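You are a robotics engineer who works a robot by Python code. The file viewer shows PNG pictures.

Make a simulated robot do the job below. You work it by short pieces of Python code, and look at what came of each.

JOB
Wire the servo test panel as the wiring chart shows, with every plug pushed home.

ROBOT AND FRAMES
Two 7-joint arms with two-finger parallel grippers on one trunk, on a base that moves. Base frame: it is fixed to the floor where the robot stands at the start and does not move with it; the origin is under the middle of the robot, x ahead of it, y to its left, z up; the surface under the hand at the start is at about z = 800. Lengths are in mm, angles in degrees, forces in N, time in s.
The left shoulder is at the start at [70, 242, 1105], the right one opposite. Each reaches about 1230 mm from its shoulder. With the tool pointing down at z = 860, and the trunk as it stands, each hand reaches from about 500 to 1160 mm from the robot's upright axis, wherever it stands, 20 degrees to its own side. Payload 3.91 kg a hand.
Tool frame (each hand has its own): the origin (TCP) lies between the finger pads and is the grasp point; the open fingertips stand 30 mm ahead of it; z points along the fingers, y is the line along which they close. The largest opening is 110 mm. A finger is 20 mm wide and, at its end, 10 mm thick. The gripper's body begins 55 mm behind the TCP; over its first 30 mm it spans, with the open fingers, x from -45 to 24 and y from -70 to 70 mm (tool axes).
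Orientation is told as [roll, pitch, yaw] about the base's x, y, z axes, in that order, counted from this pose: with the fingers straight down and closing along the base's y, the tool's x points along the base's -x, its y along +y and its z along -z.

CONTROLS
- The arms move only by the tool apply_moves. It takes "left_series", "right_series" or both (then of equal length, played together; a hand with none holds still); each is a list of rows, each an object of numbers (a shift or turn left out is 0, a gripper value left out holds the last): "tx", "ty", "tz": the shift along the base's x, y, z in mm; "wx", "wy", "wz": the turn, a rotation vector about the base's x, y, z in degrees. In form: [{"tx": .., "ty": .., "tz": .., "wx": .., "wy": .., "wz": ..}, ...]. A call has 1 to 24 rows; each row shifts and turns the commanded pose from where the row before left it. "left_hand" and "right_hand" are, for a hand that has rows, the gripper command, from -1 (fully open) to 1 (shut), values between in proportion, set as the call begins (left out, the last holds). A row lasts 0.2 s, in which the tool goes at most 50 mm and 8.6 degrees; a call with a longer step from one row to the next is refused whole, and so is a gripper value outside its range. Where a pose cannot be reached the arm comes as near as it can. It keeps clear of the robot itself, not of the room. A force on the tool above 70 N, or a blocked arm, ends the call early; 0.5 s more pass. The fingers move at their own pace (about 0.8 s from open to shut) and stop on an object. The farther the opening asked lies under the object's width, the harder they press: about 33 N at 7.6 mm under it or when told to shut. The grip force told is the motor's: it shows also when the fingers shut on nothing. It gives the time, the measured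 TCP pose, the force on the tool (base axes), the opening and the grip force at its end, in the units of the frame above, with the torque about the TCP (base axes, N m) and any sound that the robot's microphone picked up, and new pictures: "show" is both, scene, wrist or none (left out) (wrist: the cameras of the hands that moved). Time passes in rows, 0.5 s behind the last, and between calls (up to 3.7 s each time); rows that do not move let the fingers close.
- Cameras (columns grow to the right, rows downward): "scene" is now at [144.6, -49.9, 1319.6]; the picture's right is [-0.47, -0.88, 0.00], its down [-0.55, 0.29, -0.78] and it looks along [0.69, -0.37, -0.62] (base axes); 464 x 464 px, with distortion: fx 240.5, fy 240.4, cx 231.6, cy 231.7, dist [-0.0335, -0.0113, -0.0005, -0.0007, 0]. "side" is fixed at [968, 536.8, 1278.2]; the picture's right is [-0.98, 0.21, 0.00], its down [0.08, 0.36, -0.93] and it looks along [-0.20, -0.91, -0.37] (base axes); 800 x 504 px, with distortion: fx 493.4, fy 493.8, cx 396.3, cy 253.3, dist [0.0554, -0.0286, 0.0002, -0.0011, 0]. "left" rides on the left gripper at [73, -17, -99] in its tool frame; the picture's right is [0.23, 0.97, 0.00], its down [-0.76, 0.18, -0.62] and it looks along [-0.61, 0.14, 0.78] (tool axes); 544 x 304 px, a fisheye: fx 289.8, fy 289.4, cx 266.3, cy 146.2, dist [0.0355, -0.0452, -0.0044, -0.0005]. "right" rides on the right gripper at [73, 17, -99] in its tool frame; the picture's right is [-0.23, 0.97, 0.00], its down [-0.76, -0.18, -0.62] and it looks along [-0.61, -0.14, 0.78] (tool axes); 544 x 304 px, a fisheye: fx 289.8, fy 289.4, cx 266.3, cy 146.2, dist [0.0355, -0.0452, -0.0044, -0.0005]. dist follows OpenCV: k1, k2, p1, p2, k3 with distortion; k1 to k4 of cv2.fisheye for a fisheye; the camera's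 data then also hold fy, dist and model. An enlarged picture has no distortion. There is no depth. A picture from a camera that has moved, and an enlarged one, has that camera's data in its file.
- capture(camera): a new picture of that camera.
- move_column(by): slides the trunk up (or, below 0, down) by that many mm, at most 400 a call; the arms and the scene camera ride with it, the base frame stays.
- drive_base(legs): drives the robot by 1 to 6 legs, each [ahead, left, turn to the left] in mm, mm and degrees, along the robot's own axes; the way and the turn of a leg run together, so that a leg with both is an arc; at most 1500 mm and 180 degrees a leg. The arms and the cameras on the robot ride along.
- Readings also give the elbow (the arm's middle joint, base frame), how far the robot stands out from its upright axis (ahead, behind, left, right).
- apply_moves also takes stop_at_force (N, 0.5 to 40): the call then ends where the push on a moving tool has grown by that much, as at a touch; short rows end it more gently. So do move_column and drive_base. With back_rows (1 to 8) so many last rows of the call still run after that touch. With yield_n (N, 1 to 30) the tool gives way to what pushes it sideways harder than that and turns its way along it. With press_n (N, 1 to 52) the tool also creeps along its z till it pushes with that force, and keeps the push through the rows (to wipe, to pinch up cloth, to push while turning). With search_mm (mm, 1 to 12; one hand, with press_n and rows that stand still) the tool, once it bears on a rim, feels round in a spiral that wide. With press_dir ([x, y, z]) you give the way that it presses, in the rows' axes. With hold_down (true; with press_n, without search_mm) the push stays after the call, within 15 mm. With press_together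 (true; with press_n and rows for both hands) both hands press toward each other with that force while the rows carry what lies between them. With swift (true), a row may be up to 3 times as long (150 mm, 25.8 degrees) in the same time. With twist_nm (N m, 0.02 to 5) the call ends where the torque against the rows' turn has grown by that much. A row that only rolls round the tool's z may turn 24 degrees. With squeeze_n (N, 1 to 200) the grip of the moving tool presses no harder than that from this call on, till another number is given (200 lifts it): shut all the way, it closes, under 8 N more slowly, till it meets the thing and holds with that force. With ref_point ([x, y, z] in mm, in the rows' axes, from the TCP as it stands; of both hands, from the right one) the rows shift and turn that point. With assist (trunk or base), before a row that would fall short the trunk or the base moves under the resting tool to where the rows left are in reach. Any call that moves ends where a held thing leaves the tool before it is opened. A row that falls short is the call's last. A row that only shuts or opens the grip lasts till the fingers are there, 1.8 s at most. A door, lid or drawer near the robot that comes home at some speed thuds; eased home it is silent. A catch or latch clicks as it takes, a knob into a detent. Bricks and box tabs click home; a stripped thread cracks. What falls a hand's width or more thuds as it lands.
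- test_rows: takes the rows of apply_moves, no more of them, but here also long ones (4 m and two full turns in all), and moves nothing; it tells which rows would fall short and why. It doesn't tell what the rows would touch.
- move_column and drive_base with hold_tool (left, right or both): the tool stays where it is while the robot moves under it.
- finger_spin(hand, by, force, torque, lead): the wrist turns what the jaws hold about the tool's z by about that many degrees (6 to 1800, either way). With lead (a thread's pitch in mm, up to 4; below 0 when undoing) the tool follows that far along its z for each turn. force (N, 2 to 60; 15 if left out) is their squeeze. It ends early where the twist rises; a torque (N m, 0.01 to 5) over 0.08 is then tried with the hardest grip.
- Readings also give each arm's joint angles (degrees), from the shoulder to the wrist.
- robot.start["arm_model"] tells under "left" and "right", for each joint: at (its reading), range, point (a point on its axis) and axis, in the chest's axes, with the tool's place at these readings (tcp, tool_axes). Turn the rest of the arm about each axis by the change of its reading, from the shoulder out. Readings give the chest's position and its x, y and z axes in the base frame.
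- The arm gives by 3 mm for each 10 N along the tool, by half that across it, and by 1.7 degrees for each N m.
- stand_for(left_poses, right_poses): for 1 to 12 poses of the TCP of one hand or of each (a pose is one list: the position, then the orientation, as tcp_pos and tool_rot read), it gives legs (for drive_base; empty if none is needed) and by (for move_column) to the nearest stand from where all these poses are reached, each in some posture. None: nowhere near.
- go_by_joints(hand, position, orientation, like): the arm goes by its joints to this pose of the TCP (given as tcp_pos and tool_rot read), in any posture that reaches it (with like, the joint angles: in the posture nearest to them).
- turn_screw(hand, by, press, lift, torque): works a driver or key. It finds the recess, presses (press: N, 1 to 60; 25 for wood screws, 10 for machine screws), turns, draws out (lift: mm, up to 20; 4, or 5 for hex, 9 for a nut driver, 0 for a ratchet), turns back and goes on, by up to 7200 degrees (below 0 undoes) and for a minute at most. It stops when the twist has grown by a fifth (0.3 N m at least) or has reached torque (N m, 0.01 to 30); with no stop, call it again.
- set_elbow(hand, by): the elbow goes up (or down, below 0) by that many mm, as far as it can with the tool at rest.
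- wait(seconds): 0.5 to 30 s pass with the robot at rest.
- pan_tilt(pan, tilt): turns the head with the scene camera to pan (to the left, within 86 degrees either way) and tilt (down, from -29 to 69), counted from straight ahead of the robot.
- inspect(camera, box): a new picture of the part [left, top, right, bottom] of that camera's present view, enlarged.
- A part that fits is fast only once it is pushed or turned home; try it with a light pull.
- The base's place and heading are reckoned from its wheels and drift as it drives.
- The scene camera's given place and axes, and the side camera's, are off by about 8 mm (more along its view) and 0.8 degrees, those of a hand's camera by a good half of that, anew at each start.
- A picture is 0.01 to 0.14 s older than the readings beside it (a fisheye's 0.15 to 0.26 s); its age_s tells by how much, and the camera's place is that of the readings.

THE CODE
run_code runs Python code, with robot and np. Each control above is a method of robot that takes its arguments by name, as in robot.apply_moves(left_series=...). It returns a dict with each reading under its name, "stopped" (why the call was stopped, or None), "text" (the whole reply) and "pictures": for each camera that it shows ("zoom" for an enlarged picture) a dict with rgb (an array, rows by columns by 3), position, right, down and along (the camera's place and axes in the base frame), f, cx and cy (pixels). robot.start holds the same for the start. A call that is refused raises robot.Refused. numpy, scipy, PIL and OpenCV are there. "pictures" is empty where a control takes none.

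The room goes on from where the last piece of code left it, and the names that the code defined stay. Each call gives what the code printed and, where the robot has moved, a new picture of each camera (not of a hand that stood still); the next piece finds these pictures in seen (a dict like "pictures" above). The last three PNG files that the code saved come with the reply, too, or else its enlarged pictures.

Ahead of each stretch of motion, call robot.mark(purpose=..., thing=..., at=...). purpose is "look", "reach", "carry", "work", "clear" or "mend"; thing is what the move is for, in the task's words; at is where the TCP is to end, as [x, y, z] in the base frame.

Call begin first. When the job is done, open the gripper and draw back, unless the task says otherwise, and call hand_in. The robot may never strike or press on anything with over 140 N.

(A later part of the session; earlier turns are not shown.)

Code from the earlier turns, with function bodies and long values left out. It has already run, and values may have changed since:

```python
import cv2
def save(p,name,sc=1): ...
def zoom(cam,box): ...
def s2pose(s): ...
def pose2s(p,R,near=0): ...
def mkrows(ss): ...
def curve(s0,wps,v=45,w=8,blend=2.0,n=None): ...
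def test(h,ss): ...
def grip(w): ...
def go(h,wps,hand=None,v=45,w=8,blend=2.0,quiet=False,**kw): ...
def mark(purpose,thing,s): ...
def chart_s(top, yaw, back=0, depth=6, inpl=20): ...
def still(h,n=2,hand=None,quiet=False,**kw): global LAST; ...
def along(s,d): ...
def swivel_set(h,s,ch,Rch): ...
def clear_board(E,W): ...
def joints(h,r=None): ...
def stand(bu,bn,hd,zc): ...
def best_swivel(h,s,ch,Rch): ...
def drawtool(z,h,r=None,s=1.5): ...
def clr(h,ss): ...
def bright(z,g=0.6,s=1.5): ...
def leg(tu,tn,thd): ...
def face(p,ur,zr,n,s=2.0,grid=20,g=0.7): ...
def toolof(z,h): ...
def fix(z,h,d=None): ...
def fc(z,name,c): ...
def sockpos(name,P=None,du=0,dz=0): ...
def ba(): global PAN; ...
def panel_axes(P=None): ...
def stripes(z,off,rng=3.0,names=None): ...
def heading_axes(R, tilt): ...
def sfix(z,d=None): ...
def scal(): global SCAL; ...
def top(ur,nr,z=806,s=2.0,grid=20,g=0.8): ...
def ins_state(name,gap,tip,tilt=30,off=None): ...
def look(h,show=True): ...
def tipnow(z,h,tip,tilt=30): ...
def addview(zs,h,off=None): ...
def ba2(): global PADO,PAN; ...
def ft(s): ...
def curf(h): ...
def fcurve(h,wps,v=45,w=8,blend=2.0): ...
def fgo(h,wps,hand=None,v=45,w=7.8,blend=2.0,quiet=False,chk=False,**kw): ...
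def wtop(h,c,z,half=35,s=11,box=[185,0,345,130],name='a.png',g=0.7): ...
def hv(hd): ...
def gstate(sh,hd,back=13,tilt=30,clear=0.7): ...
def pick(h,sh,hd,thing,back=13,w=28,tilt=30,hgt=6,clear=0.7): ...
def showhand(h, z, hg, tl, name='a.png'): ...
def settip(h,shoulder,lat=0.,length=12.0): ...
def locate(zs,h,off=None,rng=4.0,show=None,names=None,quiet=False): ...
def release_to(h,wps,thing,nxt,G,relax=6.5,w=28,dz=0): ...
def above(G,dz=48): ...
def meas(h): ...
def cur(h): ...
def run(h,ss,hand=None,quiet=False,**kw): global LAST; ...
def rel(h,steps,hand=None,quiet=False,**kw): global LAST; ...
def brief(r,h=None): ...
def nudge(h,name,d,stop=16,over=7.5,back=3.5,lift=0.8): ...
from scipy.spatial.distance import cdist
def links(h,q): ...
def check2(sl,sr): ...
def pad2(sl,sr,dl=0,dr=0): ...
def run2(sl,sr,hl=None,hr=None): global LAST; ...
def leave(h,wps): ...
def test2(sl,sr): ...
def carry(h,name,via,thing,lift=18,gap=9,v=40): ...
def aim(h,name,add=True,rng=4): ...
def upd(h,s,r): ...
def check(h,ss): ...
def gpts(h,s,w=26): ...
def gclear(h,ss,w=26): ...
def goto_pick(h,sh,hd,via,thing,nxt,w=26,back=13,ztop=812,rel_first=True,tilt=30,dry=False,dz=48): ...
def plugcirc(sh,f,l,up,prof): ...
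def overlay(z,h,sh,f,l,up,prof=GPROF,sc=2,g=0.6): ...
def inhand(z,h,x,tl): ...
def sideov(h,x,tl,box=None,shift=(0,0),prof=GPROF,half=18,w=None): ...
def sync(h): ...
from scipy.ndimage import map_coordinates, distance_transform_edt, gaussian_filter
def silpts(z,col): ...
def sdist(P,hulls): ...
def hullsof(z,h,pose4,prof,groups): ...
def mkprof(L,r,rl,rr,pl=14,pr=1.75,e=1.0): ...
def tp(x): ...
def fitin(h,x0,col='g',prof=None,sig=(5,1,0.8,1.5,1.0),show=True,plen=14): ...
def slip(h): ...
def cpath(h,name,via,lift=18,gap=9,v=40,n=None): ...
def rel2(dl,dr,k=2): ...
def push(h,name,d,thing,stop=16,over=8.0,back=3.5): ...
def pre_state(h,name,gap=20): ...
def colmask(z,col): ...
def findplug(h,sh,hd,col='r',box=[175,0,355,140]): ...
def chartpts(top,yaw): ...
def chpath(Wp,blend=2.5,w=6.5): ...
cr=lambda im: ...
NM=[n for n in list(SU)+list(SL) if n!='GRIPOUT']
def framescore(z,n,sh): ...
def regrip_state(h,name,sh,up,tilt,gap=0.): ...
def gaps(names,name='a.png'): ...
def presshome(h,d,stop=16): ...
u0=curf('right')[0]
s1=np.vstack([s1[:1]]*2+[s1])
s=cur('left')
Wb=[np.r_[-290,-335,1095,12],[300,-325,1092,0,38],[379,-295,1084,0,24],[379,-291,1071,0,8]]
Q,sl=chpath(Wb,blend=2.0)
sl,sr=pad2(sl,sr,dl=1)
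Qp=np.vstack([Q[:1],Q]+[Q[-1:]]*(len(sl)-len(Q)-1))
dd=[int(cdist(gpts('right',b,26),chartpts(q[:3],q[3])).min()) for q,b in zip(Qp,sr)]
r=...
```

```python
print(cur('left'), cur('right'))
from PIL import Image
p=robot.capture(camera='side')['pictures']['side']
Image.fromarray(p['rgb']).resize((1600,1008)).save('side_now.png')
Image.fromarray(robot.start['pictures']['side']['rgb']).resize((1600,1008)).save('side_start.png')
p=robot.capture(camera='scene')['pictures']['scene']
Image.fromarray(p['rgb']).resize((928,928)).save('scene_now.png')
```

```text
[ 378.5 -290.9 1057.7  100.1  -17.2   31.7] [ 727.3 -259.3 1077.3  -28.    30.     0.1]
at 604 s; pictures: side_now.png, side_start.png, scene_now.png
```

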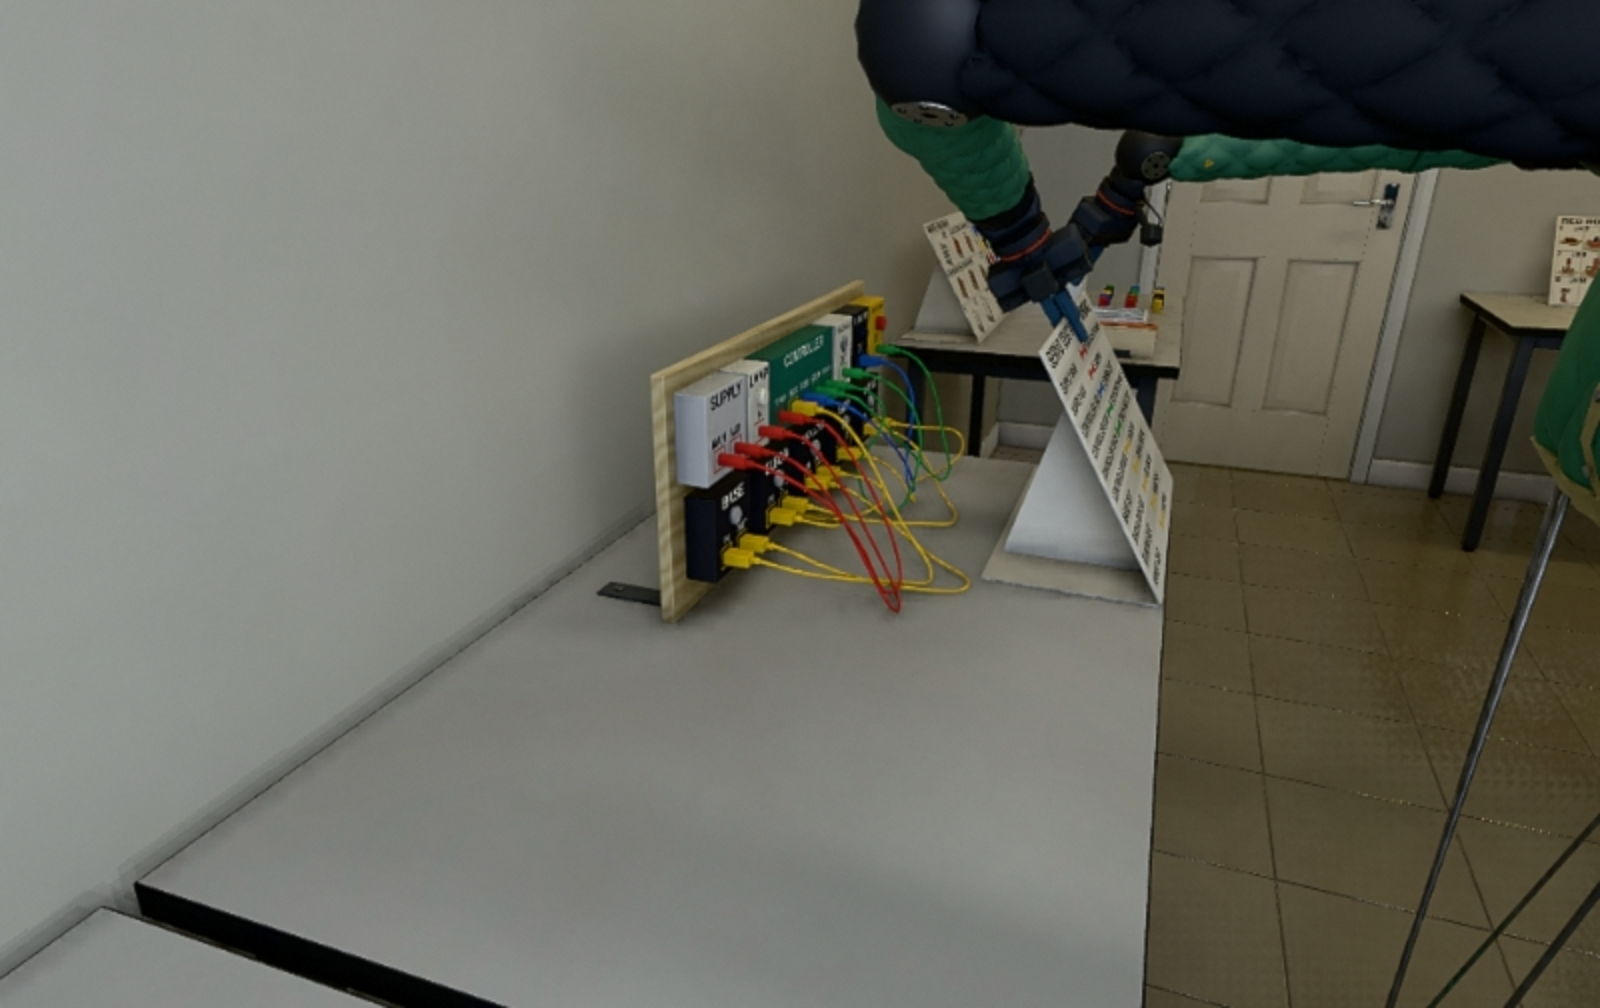

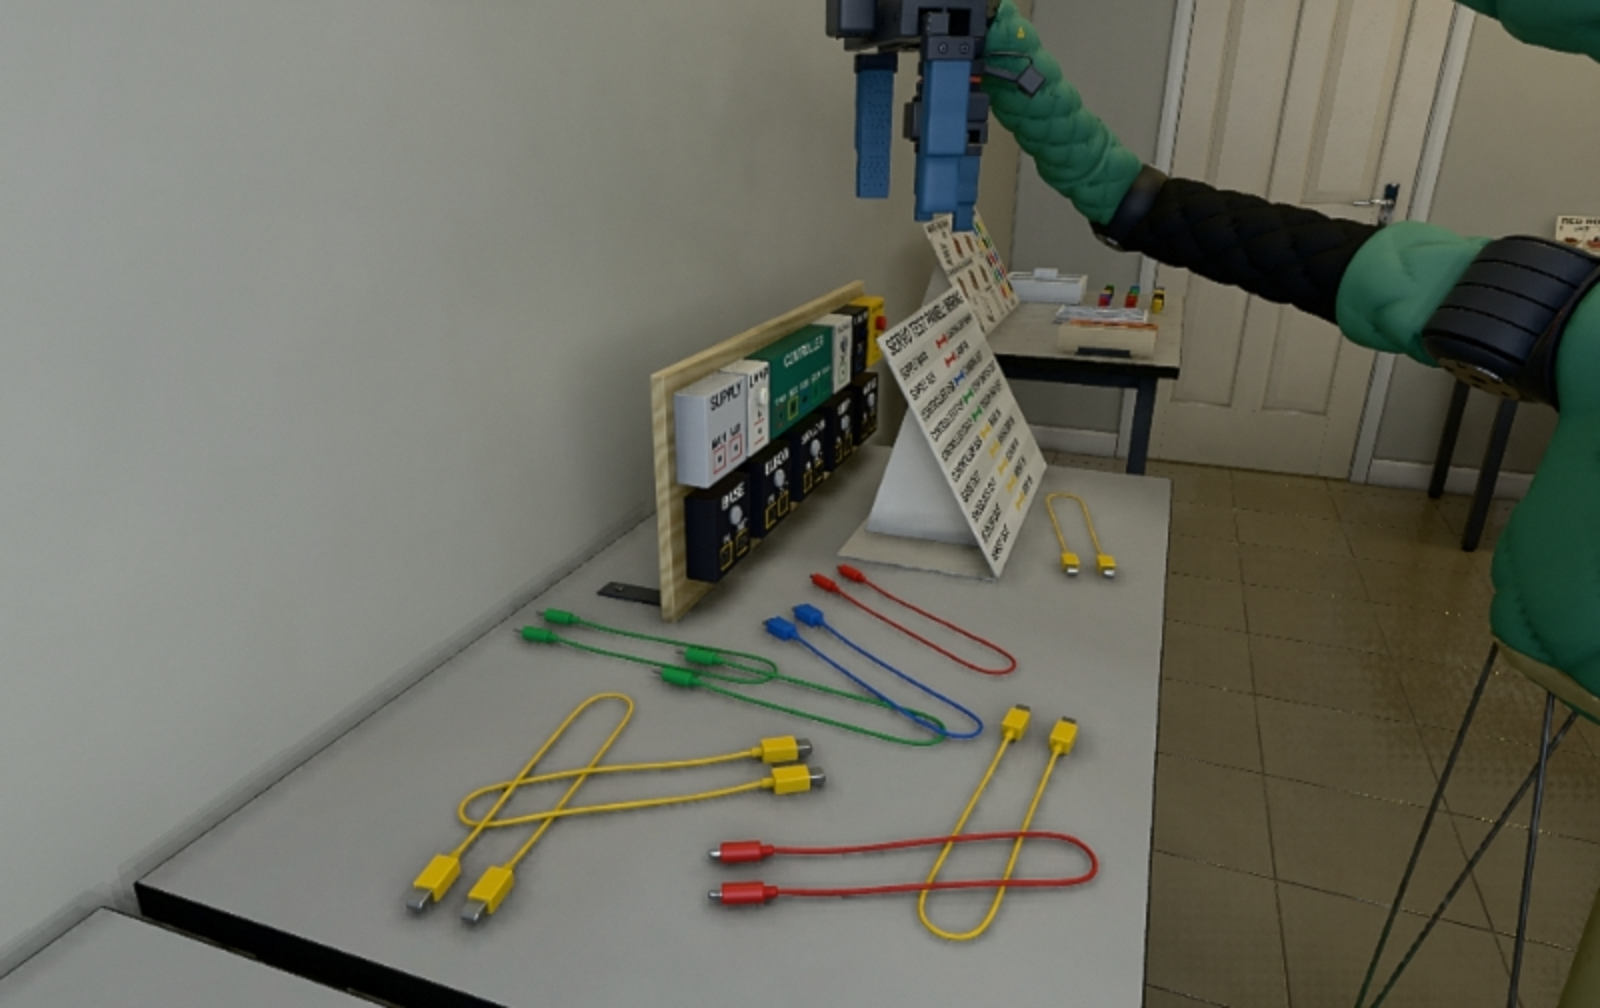

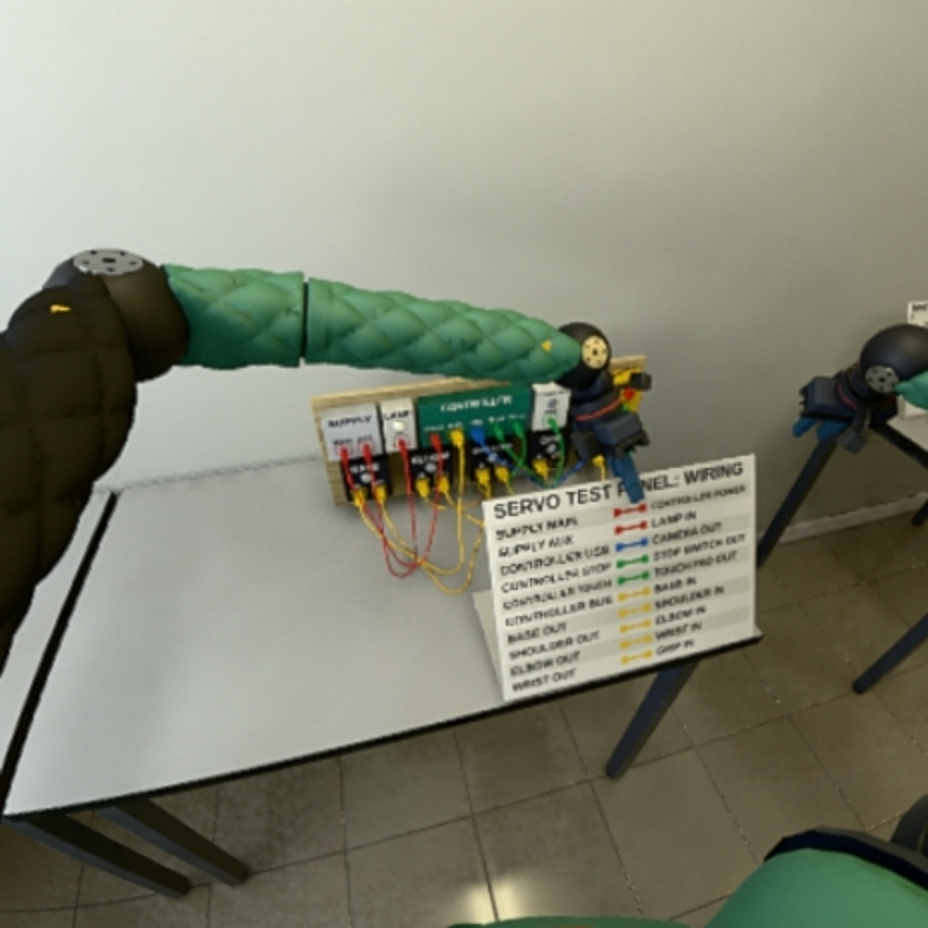

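```python
s=cur('left'); e=s.copy(); e[1]+=148; e[2]-=0.5
mark('carry','wiring chart',e)
r=rel('left',[(0,3,1.2,1),(0,145,0,22)],stop_at_force=8.0)
print(r['text']); print(cur('left'), meas('left'))
z=zoom('side',[340,130,620,330]); save(bright(z,0.7,1),'a.png')
```

```text
t=610.0 stopped=
 left: [ 380.2 -145.1 1061.2  100.3  -17.    31.8] F=[ 0.5  0.2 -4. ] w=2.7 gf=33.6 q=[  93   -5 -103   66  -46   72  -24]
t: 610.0
left_tcp_pos: [508.5, -636.8, 1061.2]
left_tool_rot: [31.8, 17.0, 67.1]
left_ft_force: [-0.1, -0.5, -4.0]
left_ft_torque: [-0.03, -0.05, 0.02]
left_width: 2.7
left_finger_force: 33.6
left_joint angles: [92.9, -5.1, -102.8, 66.5, -46.2, 71.5, -23.7]
left_elbow: [697.4, -134.3, 1311.4]
right_tcp_pos: [222.1, -863.9, 1076.1]
right_tool_rot: [0.2, -30.0, -61.2]
right_ft_force: [-0.1, -0.5, -0.9]
right_ft_torque: [0.02, 0.0, 0.03]
right_width: 25.8
right_finger_force: 0.1
right_joint angles: [97.9, 98.5, -101.9, 116.6, -116.4, 66.4, -128.2]
right_elbow: [-300.3, -608.1, 1280.1]
left joints allow a turn about the tool's z of: [150.0, -220.0]
trunk travel left (down, up): [-741.0, 199.0]
robot x, y, heading: [105.3, 66.9, -32.9]
stands out: [884.0, 270.0, 308.0, 868.0]
chest position: [108.9, 51.0, 1292.9]
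chest axes: [[0.837, -0.5471, -0.0083], [0.5472, 0.837, 0.0067], [0.0033, -0.0102, 0.9999]]
head pan, tilt: [-13.9, 40.0]
[ 377.9 -142.9 1058.9  100.1  -17.2   31.7] [ 380.2 -145.1 1061.2  100.3  -17.    31.8]
at 610 s; pictures: scene, left, side, a.png
```

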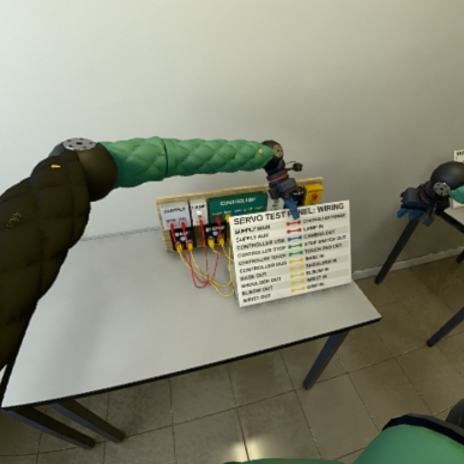

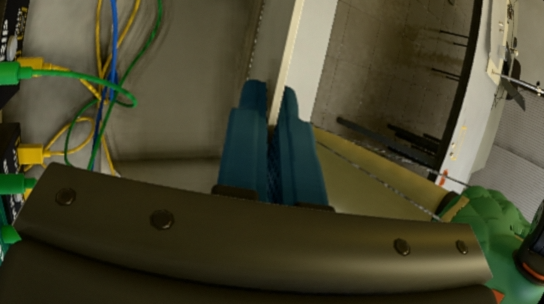

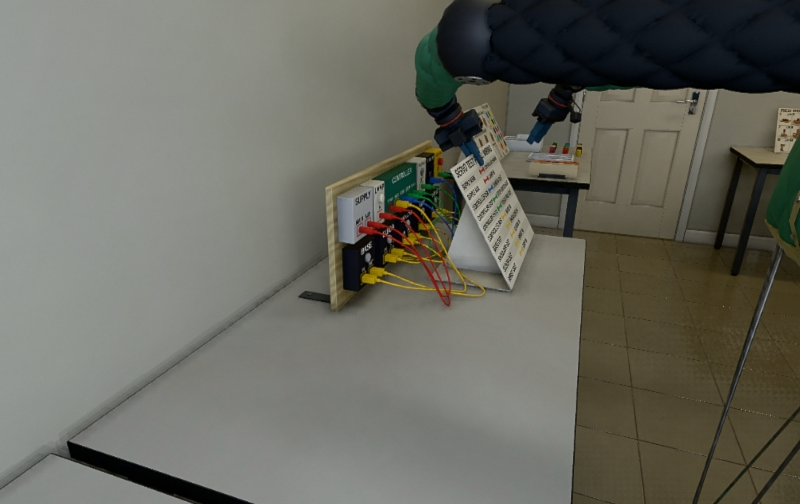

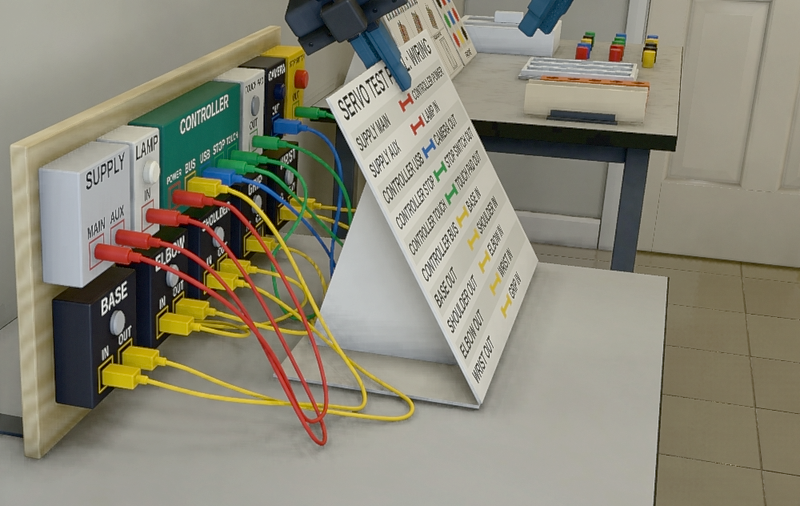

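```python
z=zoom('side',[420,235,530,305]); save(bright(z,0.7,1),'a.png')
z=zoom('left',[40,0,300,200]); save(bright(z,0.6,1),'b.png')
```

```text
at 610 s; pictures: a.png, b.png
```

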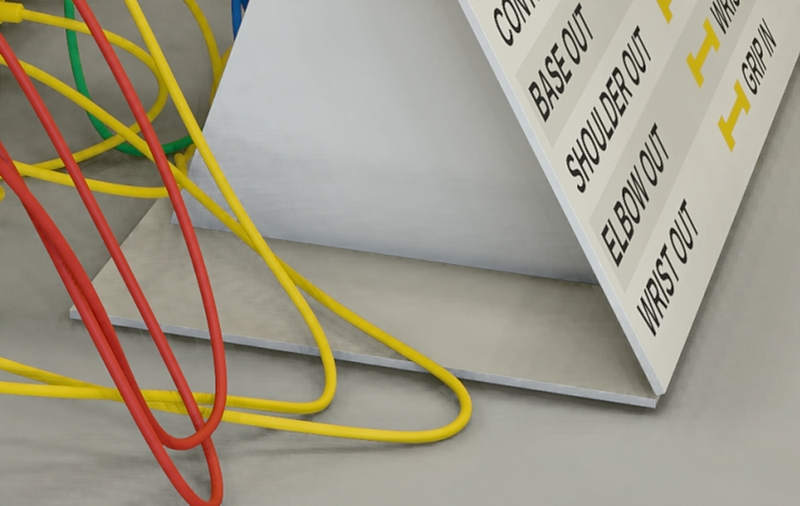

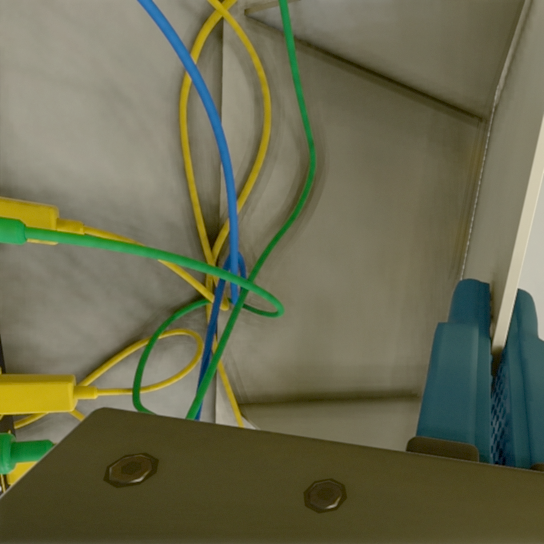

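```python
e=cur('left'); e[2]-=3.2
mark('carry','wiring chart',e)
r=rel('left',[(0,0,-3.2,2)],stop_at_force=8)
print(cur('left'), meas('left'))
z=zoom('side',[420,235,530,305]); save(bright(z,0.7,1),'a.png')
```

```text
t=610.7 stopped=
 left: [ 380.2 -144.6 1058.   100.3  -17.    31.7] F=[-0.5 -1.2 -0.2] w=2.7 gf=33.0 q=[  93   -5 -103   66  -46   72  -24]
[ 379.1 -143.8 1056.9  100.2  -17.1   31.7] [ 380.2 -144.6 1058.   100.3  -17.    31.7]
at 611 s; pictures: scene, side, a.png
```

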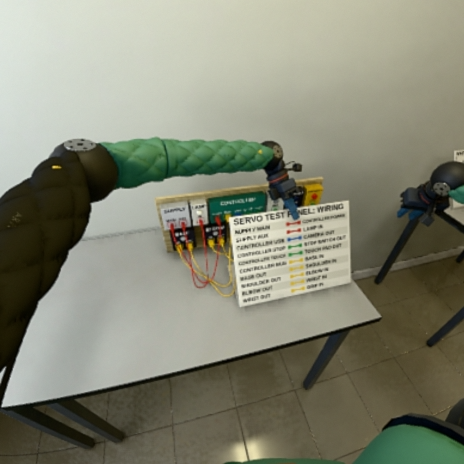

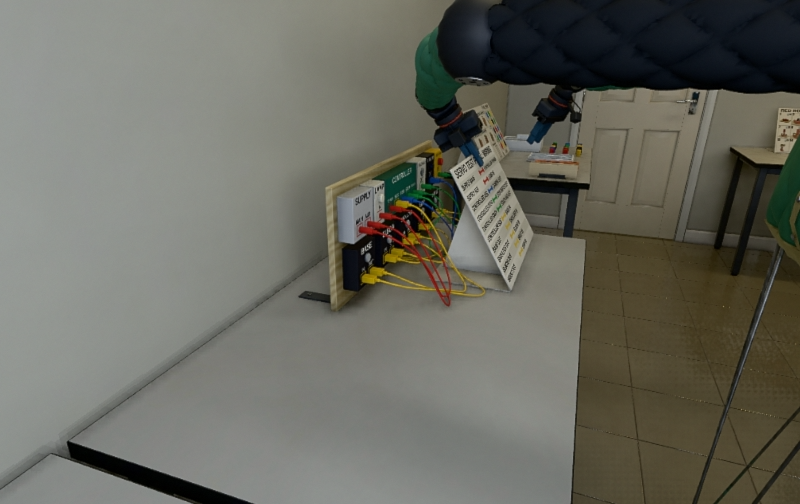

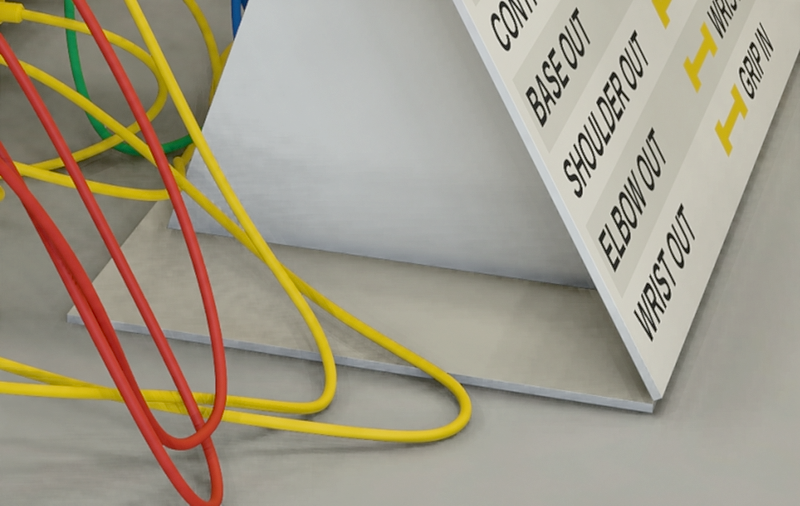

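```python
s=cur('left'); E=np.array([130,-290,1230,75,-5,18.])
sl=curve(s,[np.r_[along(s,-30),15],np.r_[along(s,-95),28],np.r_[E,36]],v=36,w=6,blend=2.5); sl=np.vstack([sl[:1]]*2+[sl]); sr=np.array([cur('right')]*len(sl))
print(len(sl)); print(sl.round(0))
t=robot.test_rows(left_series=mkrows(sl)[:24]); print(t['text'][:400])
```

```text
19
[[ 379. -144. 1057.  100.  -17.   32.]
 [ 379. -144. 1057.  100.  -17.   32.]
 [ 379. -144. 1057.  100.  -17.   32.]
 [ 378. -142. 1059.  100.  -17.   32.]
 [ 375. -139. 1066.  100.  -17.   32.]
 [ 370. -131. 1078.  100.  -17.   32.]
 [ 363. -121. 1095.  100.  -17.   32.]
 [ 354. -111. 1115.  100.  -17.   32.]
 [ 339. -111. 1133.   99.  -17.   31.]
 [ 318. -124. 1147.   97.  -15.   30.]
 [ 294. -146. 1158.   94.  -14.   28.]
 [ 269. -167. 1168.   91.  -13.   27.]
 [ 245. -189. 1179.   88.  -11.   25.]
 [ 220. -210. 1190.   86.  -10.   24.]
 [ 196. -232. 1201.   83.   -9.   22.]
 [ 171. -254. 1212.   80.   -7.   21.]
 [ 149. -273. 1222.   77.   -6.   19.]
 [ 135. -286. 1228.   76.   -5.   18.]
 [ 130. -290. 1230.   75.   -5.   18.]]
every row is in reach
at 611 s; pictures: scene, side
```

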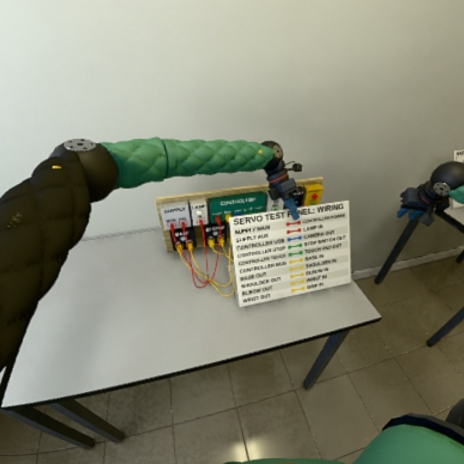

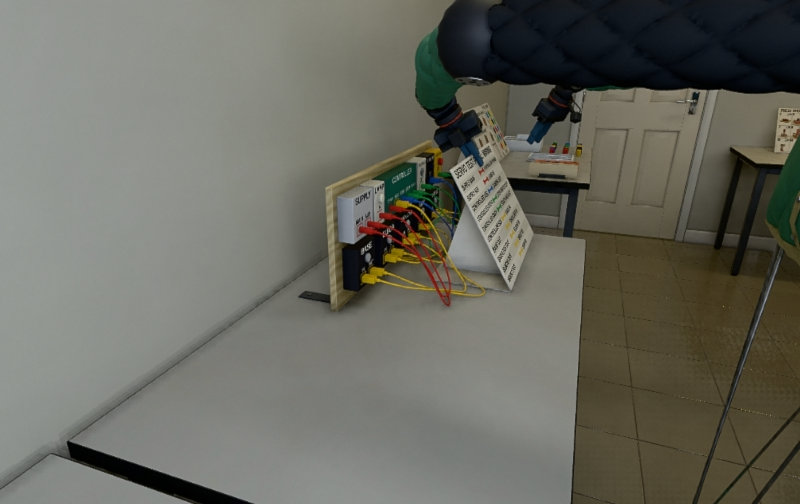

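```python
mark('clear','wiring chart',E)
r=run2(sl,sr,hl=-1,hr=-1)
print(r['text'])
```

```text
t=615.6 stopped=
 left: [ 130.1 -288.2 1232.    74.9   -5.2   17.8] F=[ 0.4 -0.1 -0.6] w=109.9 gf=0.1 q=[ 112   19 -101  108  -53   82  -23]
 right: [ 727.1 -260.6 1076.9  -28.    29.7    0.4] F=[-0.9 -0.6  0.6] w=109.9 gf=0.1 q=[  98   98 -102  116 -116   66 -128]
  read - aim [ 0.1  1.8  2.  -0.1 -0.2 -0.2] [-0.2 -1.3 -0.4  0.  -0.3  0.3]
t: 615.6
left_tcp_pos: [525.8, -349.2, 1232.0]
left_tool_rot: [17.8, 5.2, 41.7]
left_ft_force: [-0.3, -0.3, -0.6]
left_ft_torque: [-0.04, -0.01, 0.04]
left_width: 109.9
left_finger_force: 0.1
left_joint angles: [112.2, 18.7, -101.0, 108.1, -52.7, 81.7, -23.0]
left_elbow: [777.6, 79.8, 1486.6]
right_tcp_pos: [221.8, -863.7, 1076.9]
right_tool_rot: [0.4, -29.7, -61.2]
right_ft_force: [0.0, 1.1, 0.6]
right_ft_torque: [0.0, 0.02, -0.03]
right_width: 109.9
right_finger_force: 0.1
right_joint angles: [97.5, 98.3, -102.1, 116.1, -116.2, 65.8, -128.3]
right_elbow: [-301.8, -606.4, 1287.1]
left joints allow a turn about the tool's z of: [160.0, -240.0]
right joints allow a turn about the tool's z of: [300.0, -40.0]
trunk travel left (down, up): [-741.0, 199.0]
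robot x, y, heading: [105.3, 66.9, -32.9]
stands out: [699.0, 270.0, 451.0, 866.0]
chest position: [107.4, 55.3, 1297.2]
chest axes: [[0.837, -0.5471, -0.0073], [0.5472, 0.837, 0.0047], [0.0035, -0.008, 1.0]]
head pan, tilt: [-13.9, 40.0]
at 616 s; pictures: scene, right, left, side
```

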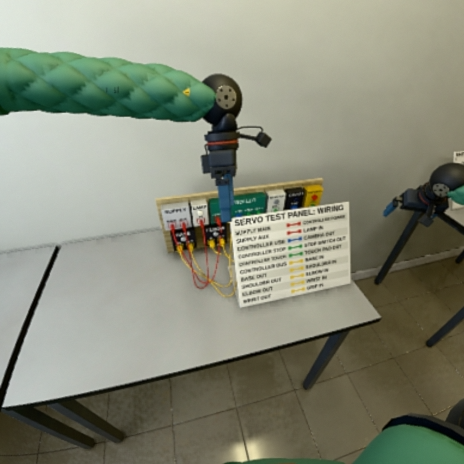

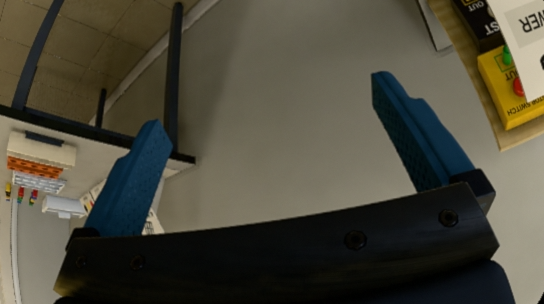

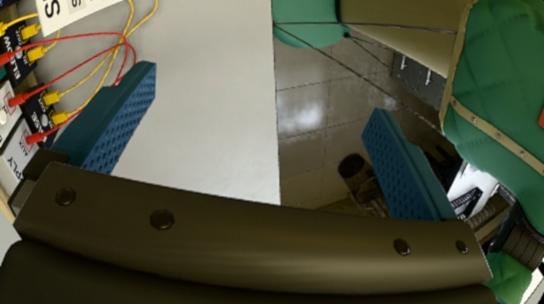

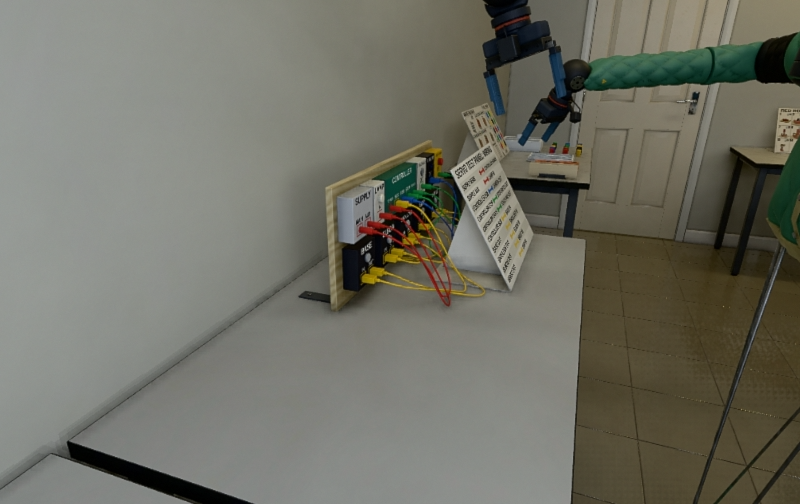

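```python
gaps(NM,'a.png')
z=zoom('side',[335,140,545,320]); save(bright(z,0.7,1),'b.png')
a=robot.start['pictures']['side']['rgb']; b=robot.capture(camera='side')['pictures']['side']['rgb']
box=(slice(125,320),slice(290,560))
A=cv2.resize(a[box],None,fx=4,fy=4,interpolation=cv2.INTER_CUBIC); B=cv2.resize(b[box],None,fx=4,fy=4,interpolation=cv2.INTER_CUBIC)
Image.fromarray(((A.astype(float)+B)/2).astype(np.uint8)).save('c.png')
```

```text
MAIN -0.04 | AUX -0.24 | LAMP -0.04 | POWER 0.12 | BUS 0.4 | USB 0.64 | STOP 0.28 | TOUCH 0.36 | TOUCHPAD 0.2 | CAMERA 0.12 | STOPSW 0.32 | BASEIN 0.24 | BASEOUT 0.48 | ELBOWIN 0.16 | ELBOWOUT 0.28 | SHOULDERIN 0.36 | SHOULDEROUT 0.32 | GRIPIN 0.24 | WRISTIN 0.2 | WRISTOUT 2.56 |
at 616 s; pictures: a.png, b.png, c.png
```

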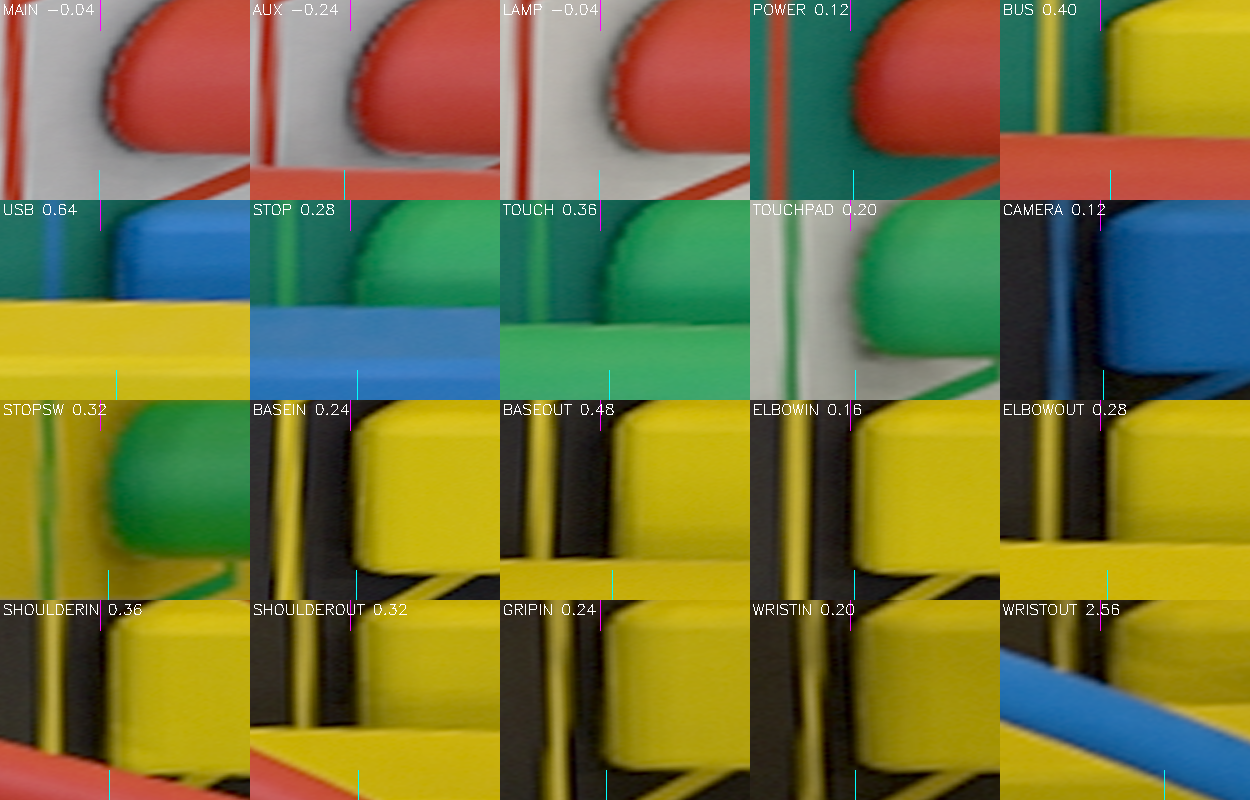

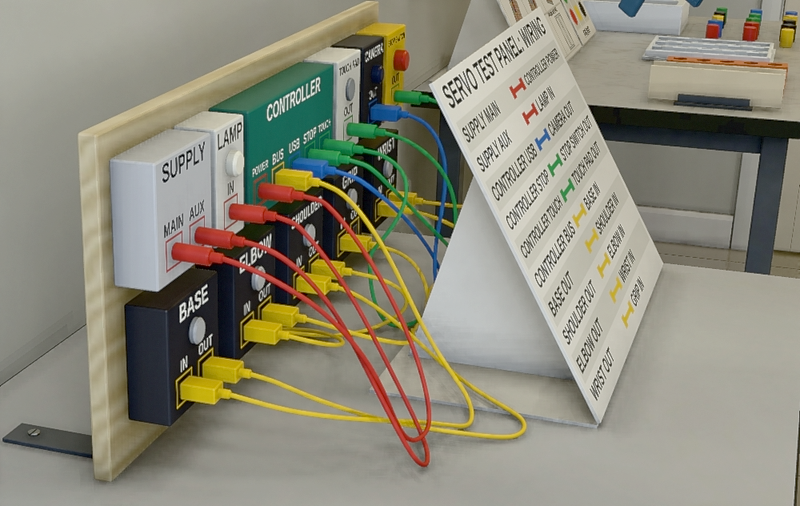

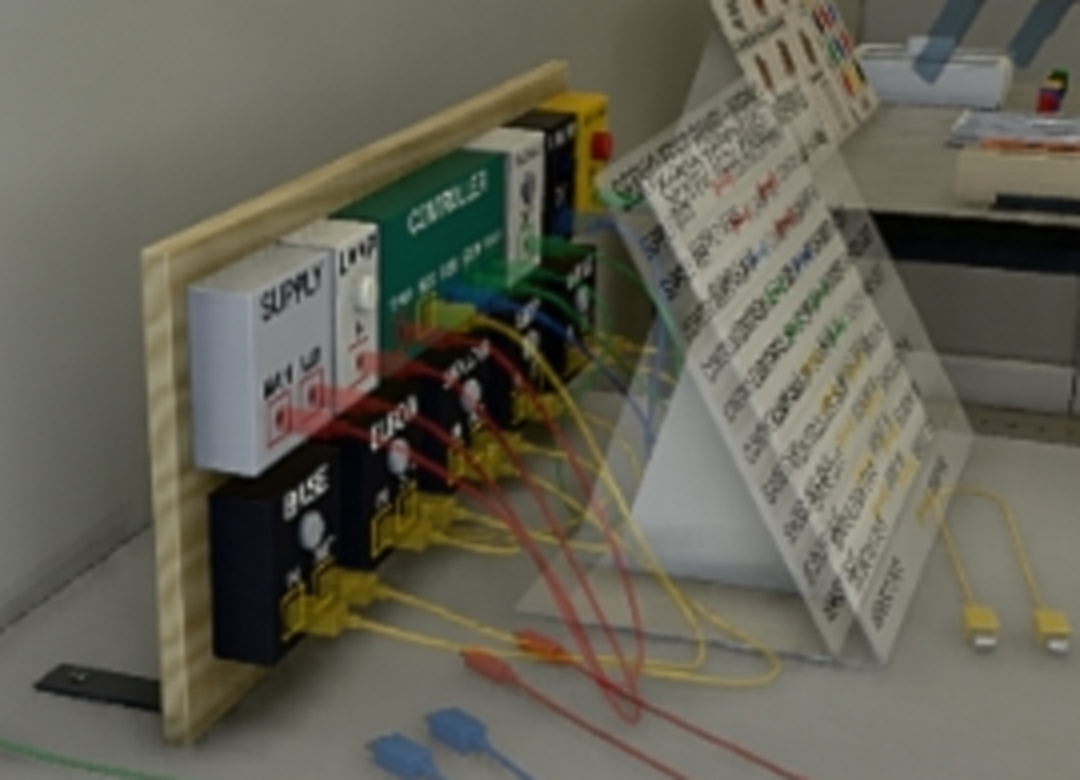

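```python
im=np.array(Image.open('a.png').convert('RGB')).astype(float)
for nm,c in (('GRIPIN',2),('WRISTIN',3),('WRISTOUT',4)):
    t=im[600:800,250*c:250*(c+1)]; pr=t[42:62].mean(0)
    g=np.linalg.norm(np.gradient(gaussian_filter(pr,(2,0)),axis=0),axis=1); g[:92]=0; g[180:]=0
    print(nm, round((g.argmax()-100)*0.04,2))
# chart's front-left foot corner, start and now, on the table plane
def onplane(c,u,v,z0):
    d=np.array(c['along'])+np.array(c['right'])*(u-c['cx'])/c['f']+np.array(c['down'])*(v-c['cy'])/c['f']
    p=np.array(c['position']); return p+d*(z0-p[2])/d[2]
c=robot.start['pictures']['side']
p0=onplane(c,290+838/4,125+655/4,800); p1=onplane(c,290+882/4,125+664/4,800)
print('chart offset mm',np.linalg.norm(p1-p0).round(1))
z=zoom('side',[410,195,470,240]); save(bright(z,0.6,1),'b.png')
```

```text
GRIPIN 0.16
WRISTIN 0.12
WRISTOUT 0.4
chart offset mm 25.0
at 616 s; pictures: b.png
```

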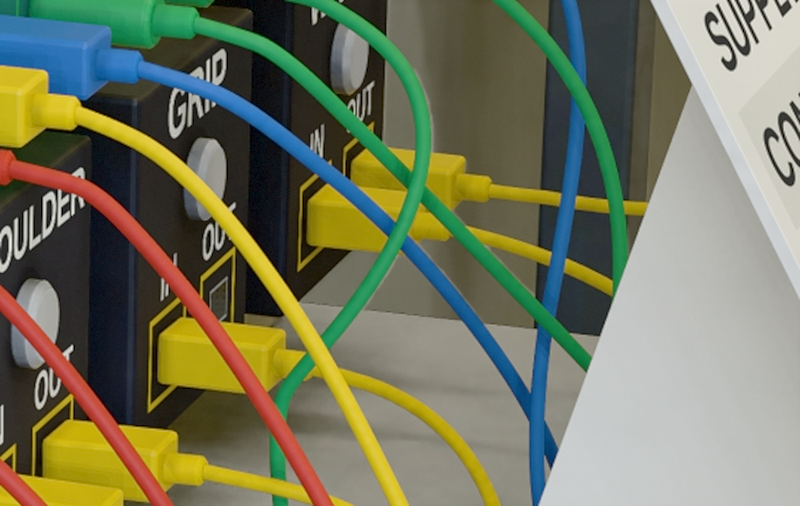

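Request:
hand_in()

```text
Handed in.
```

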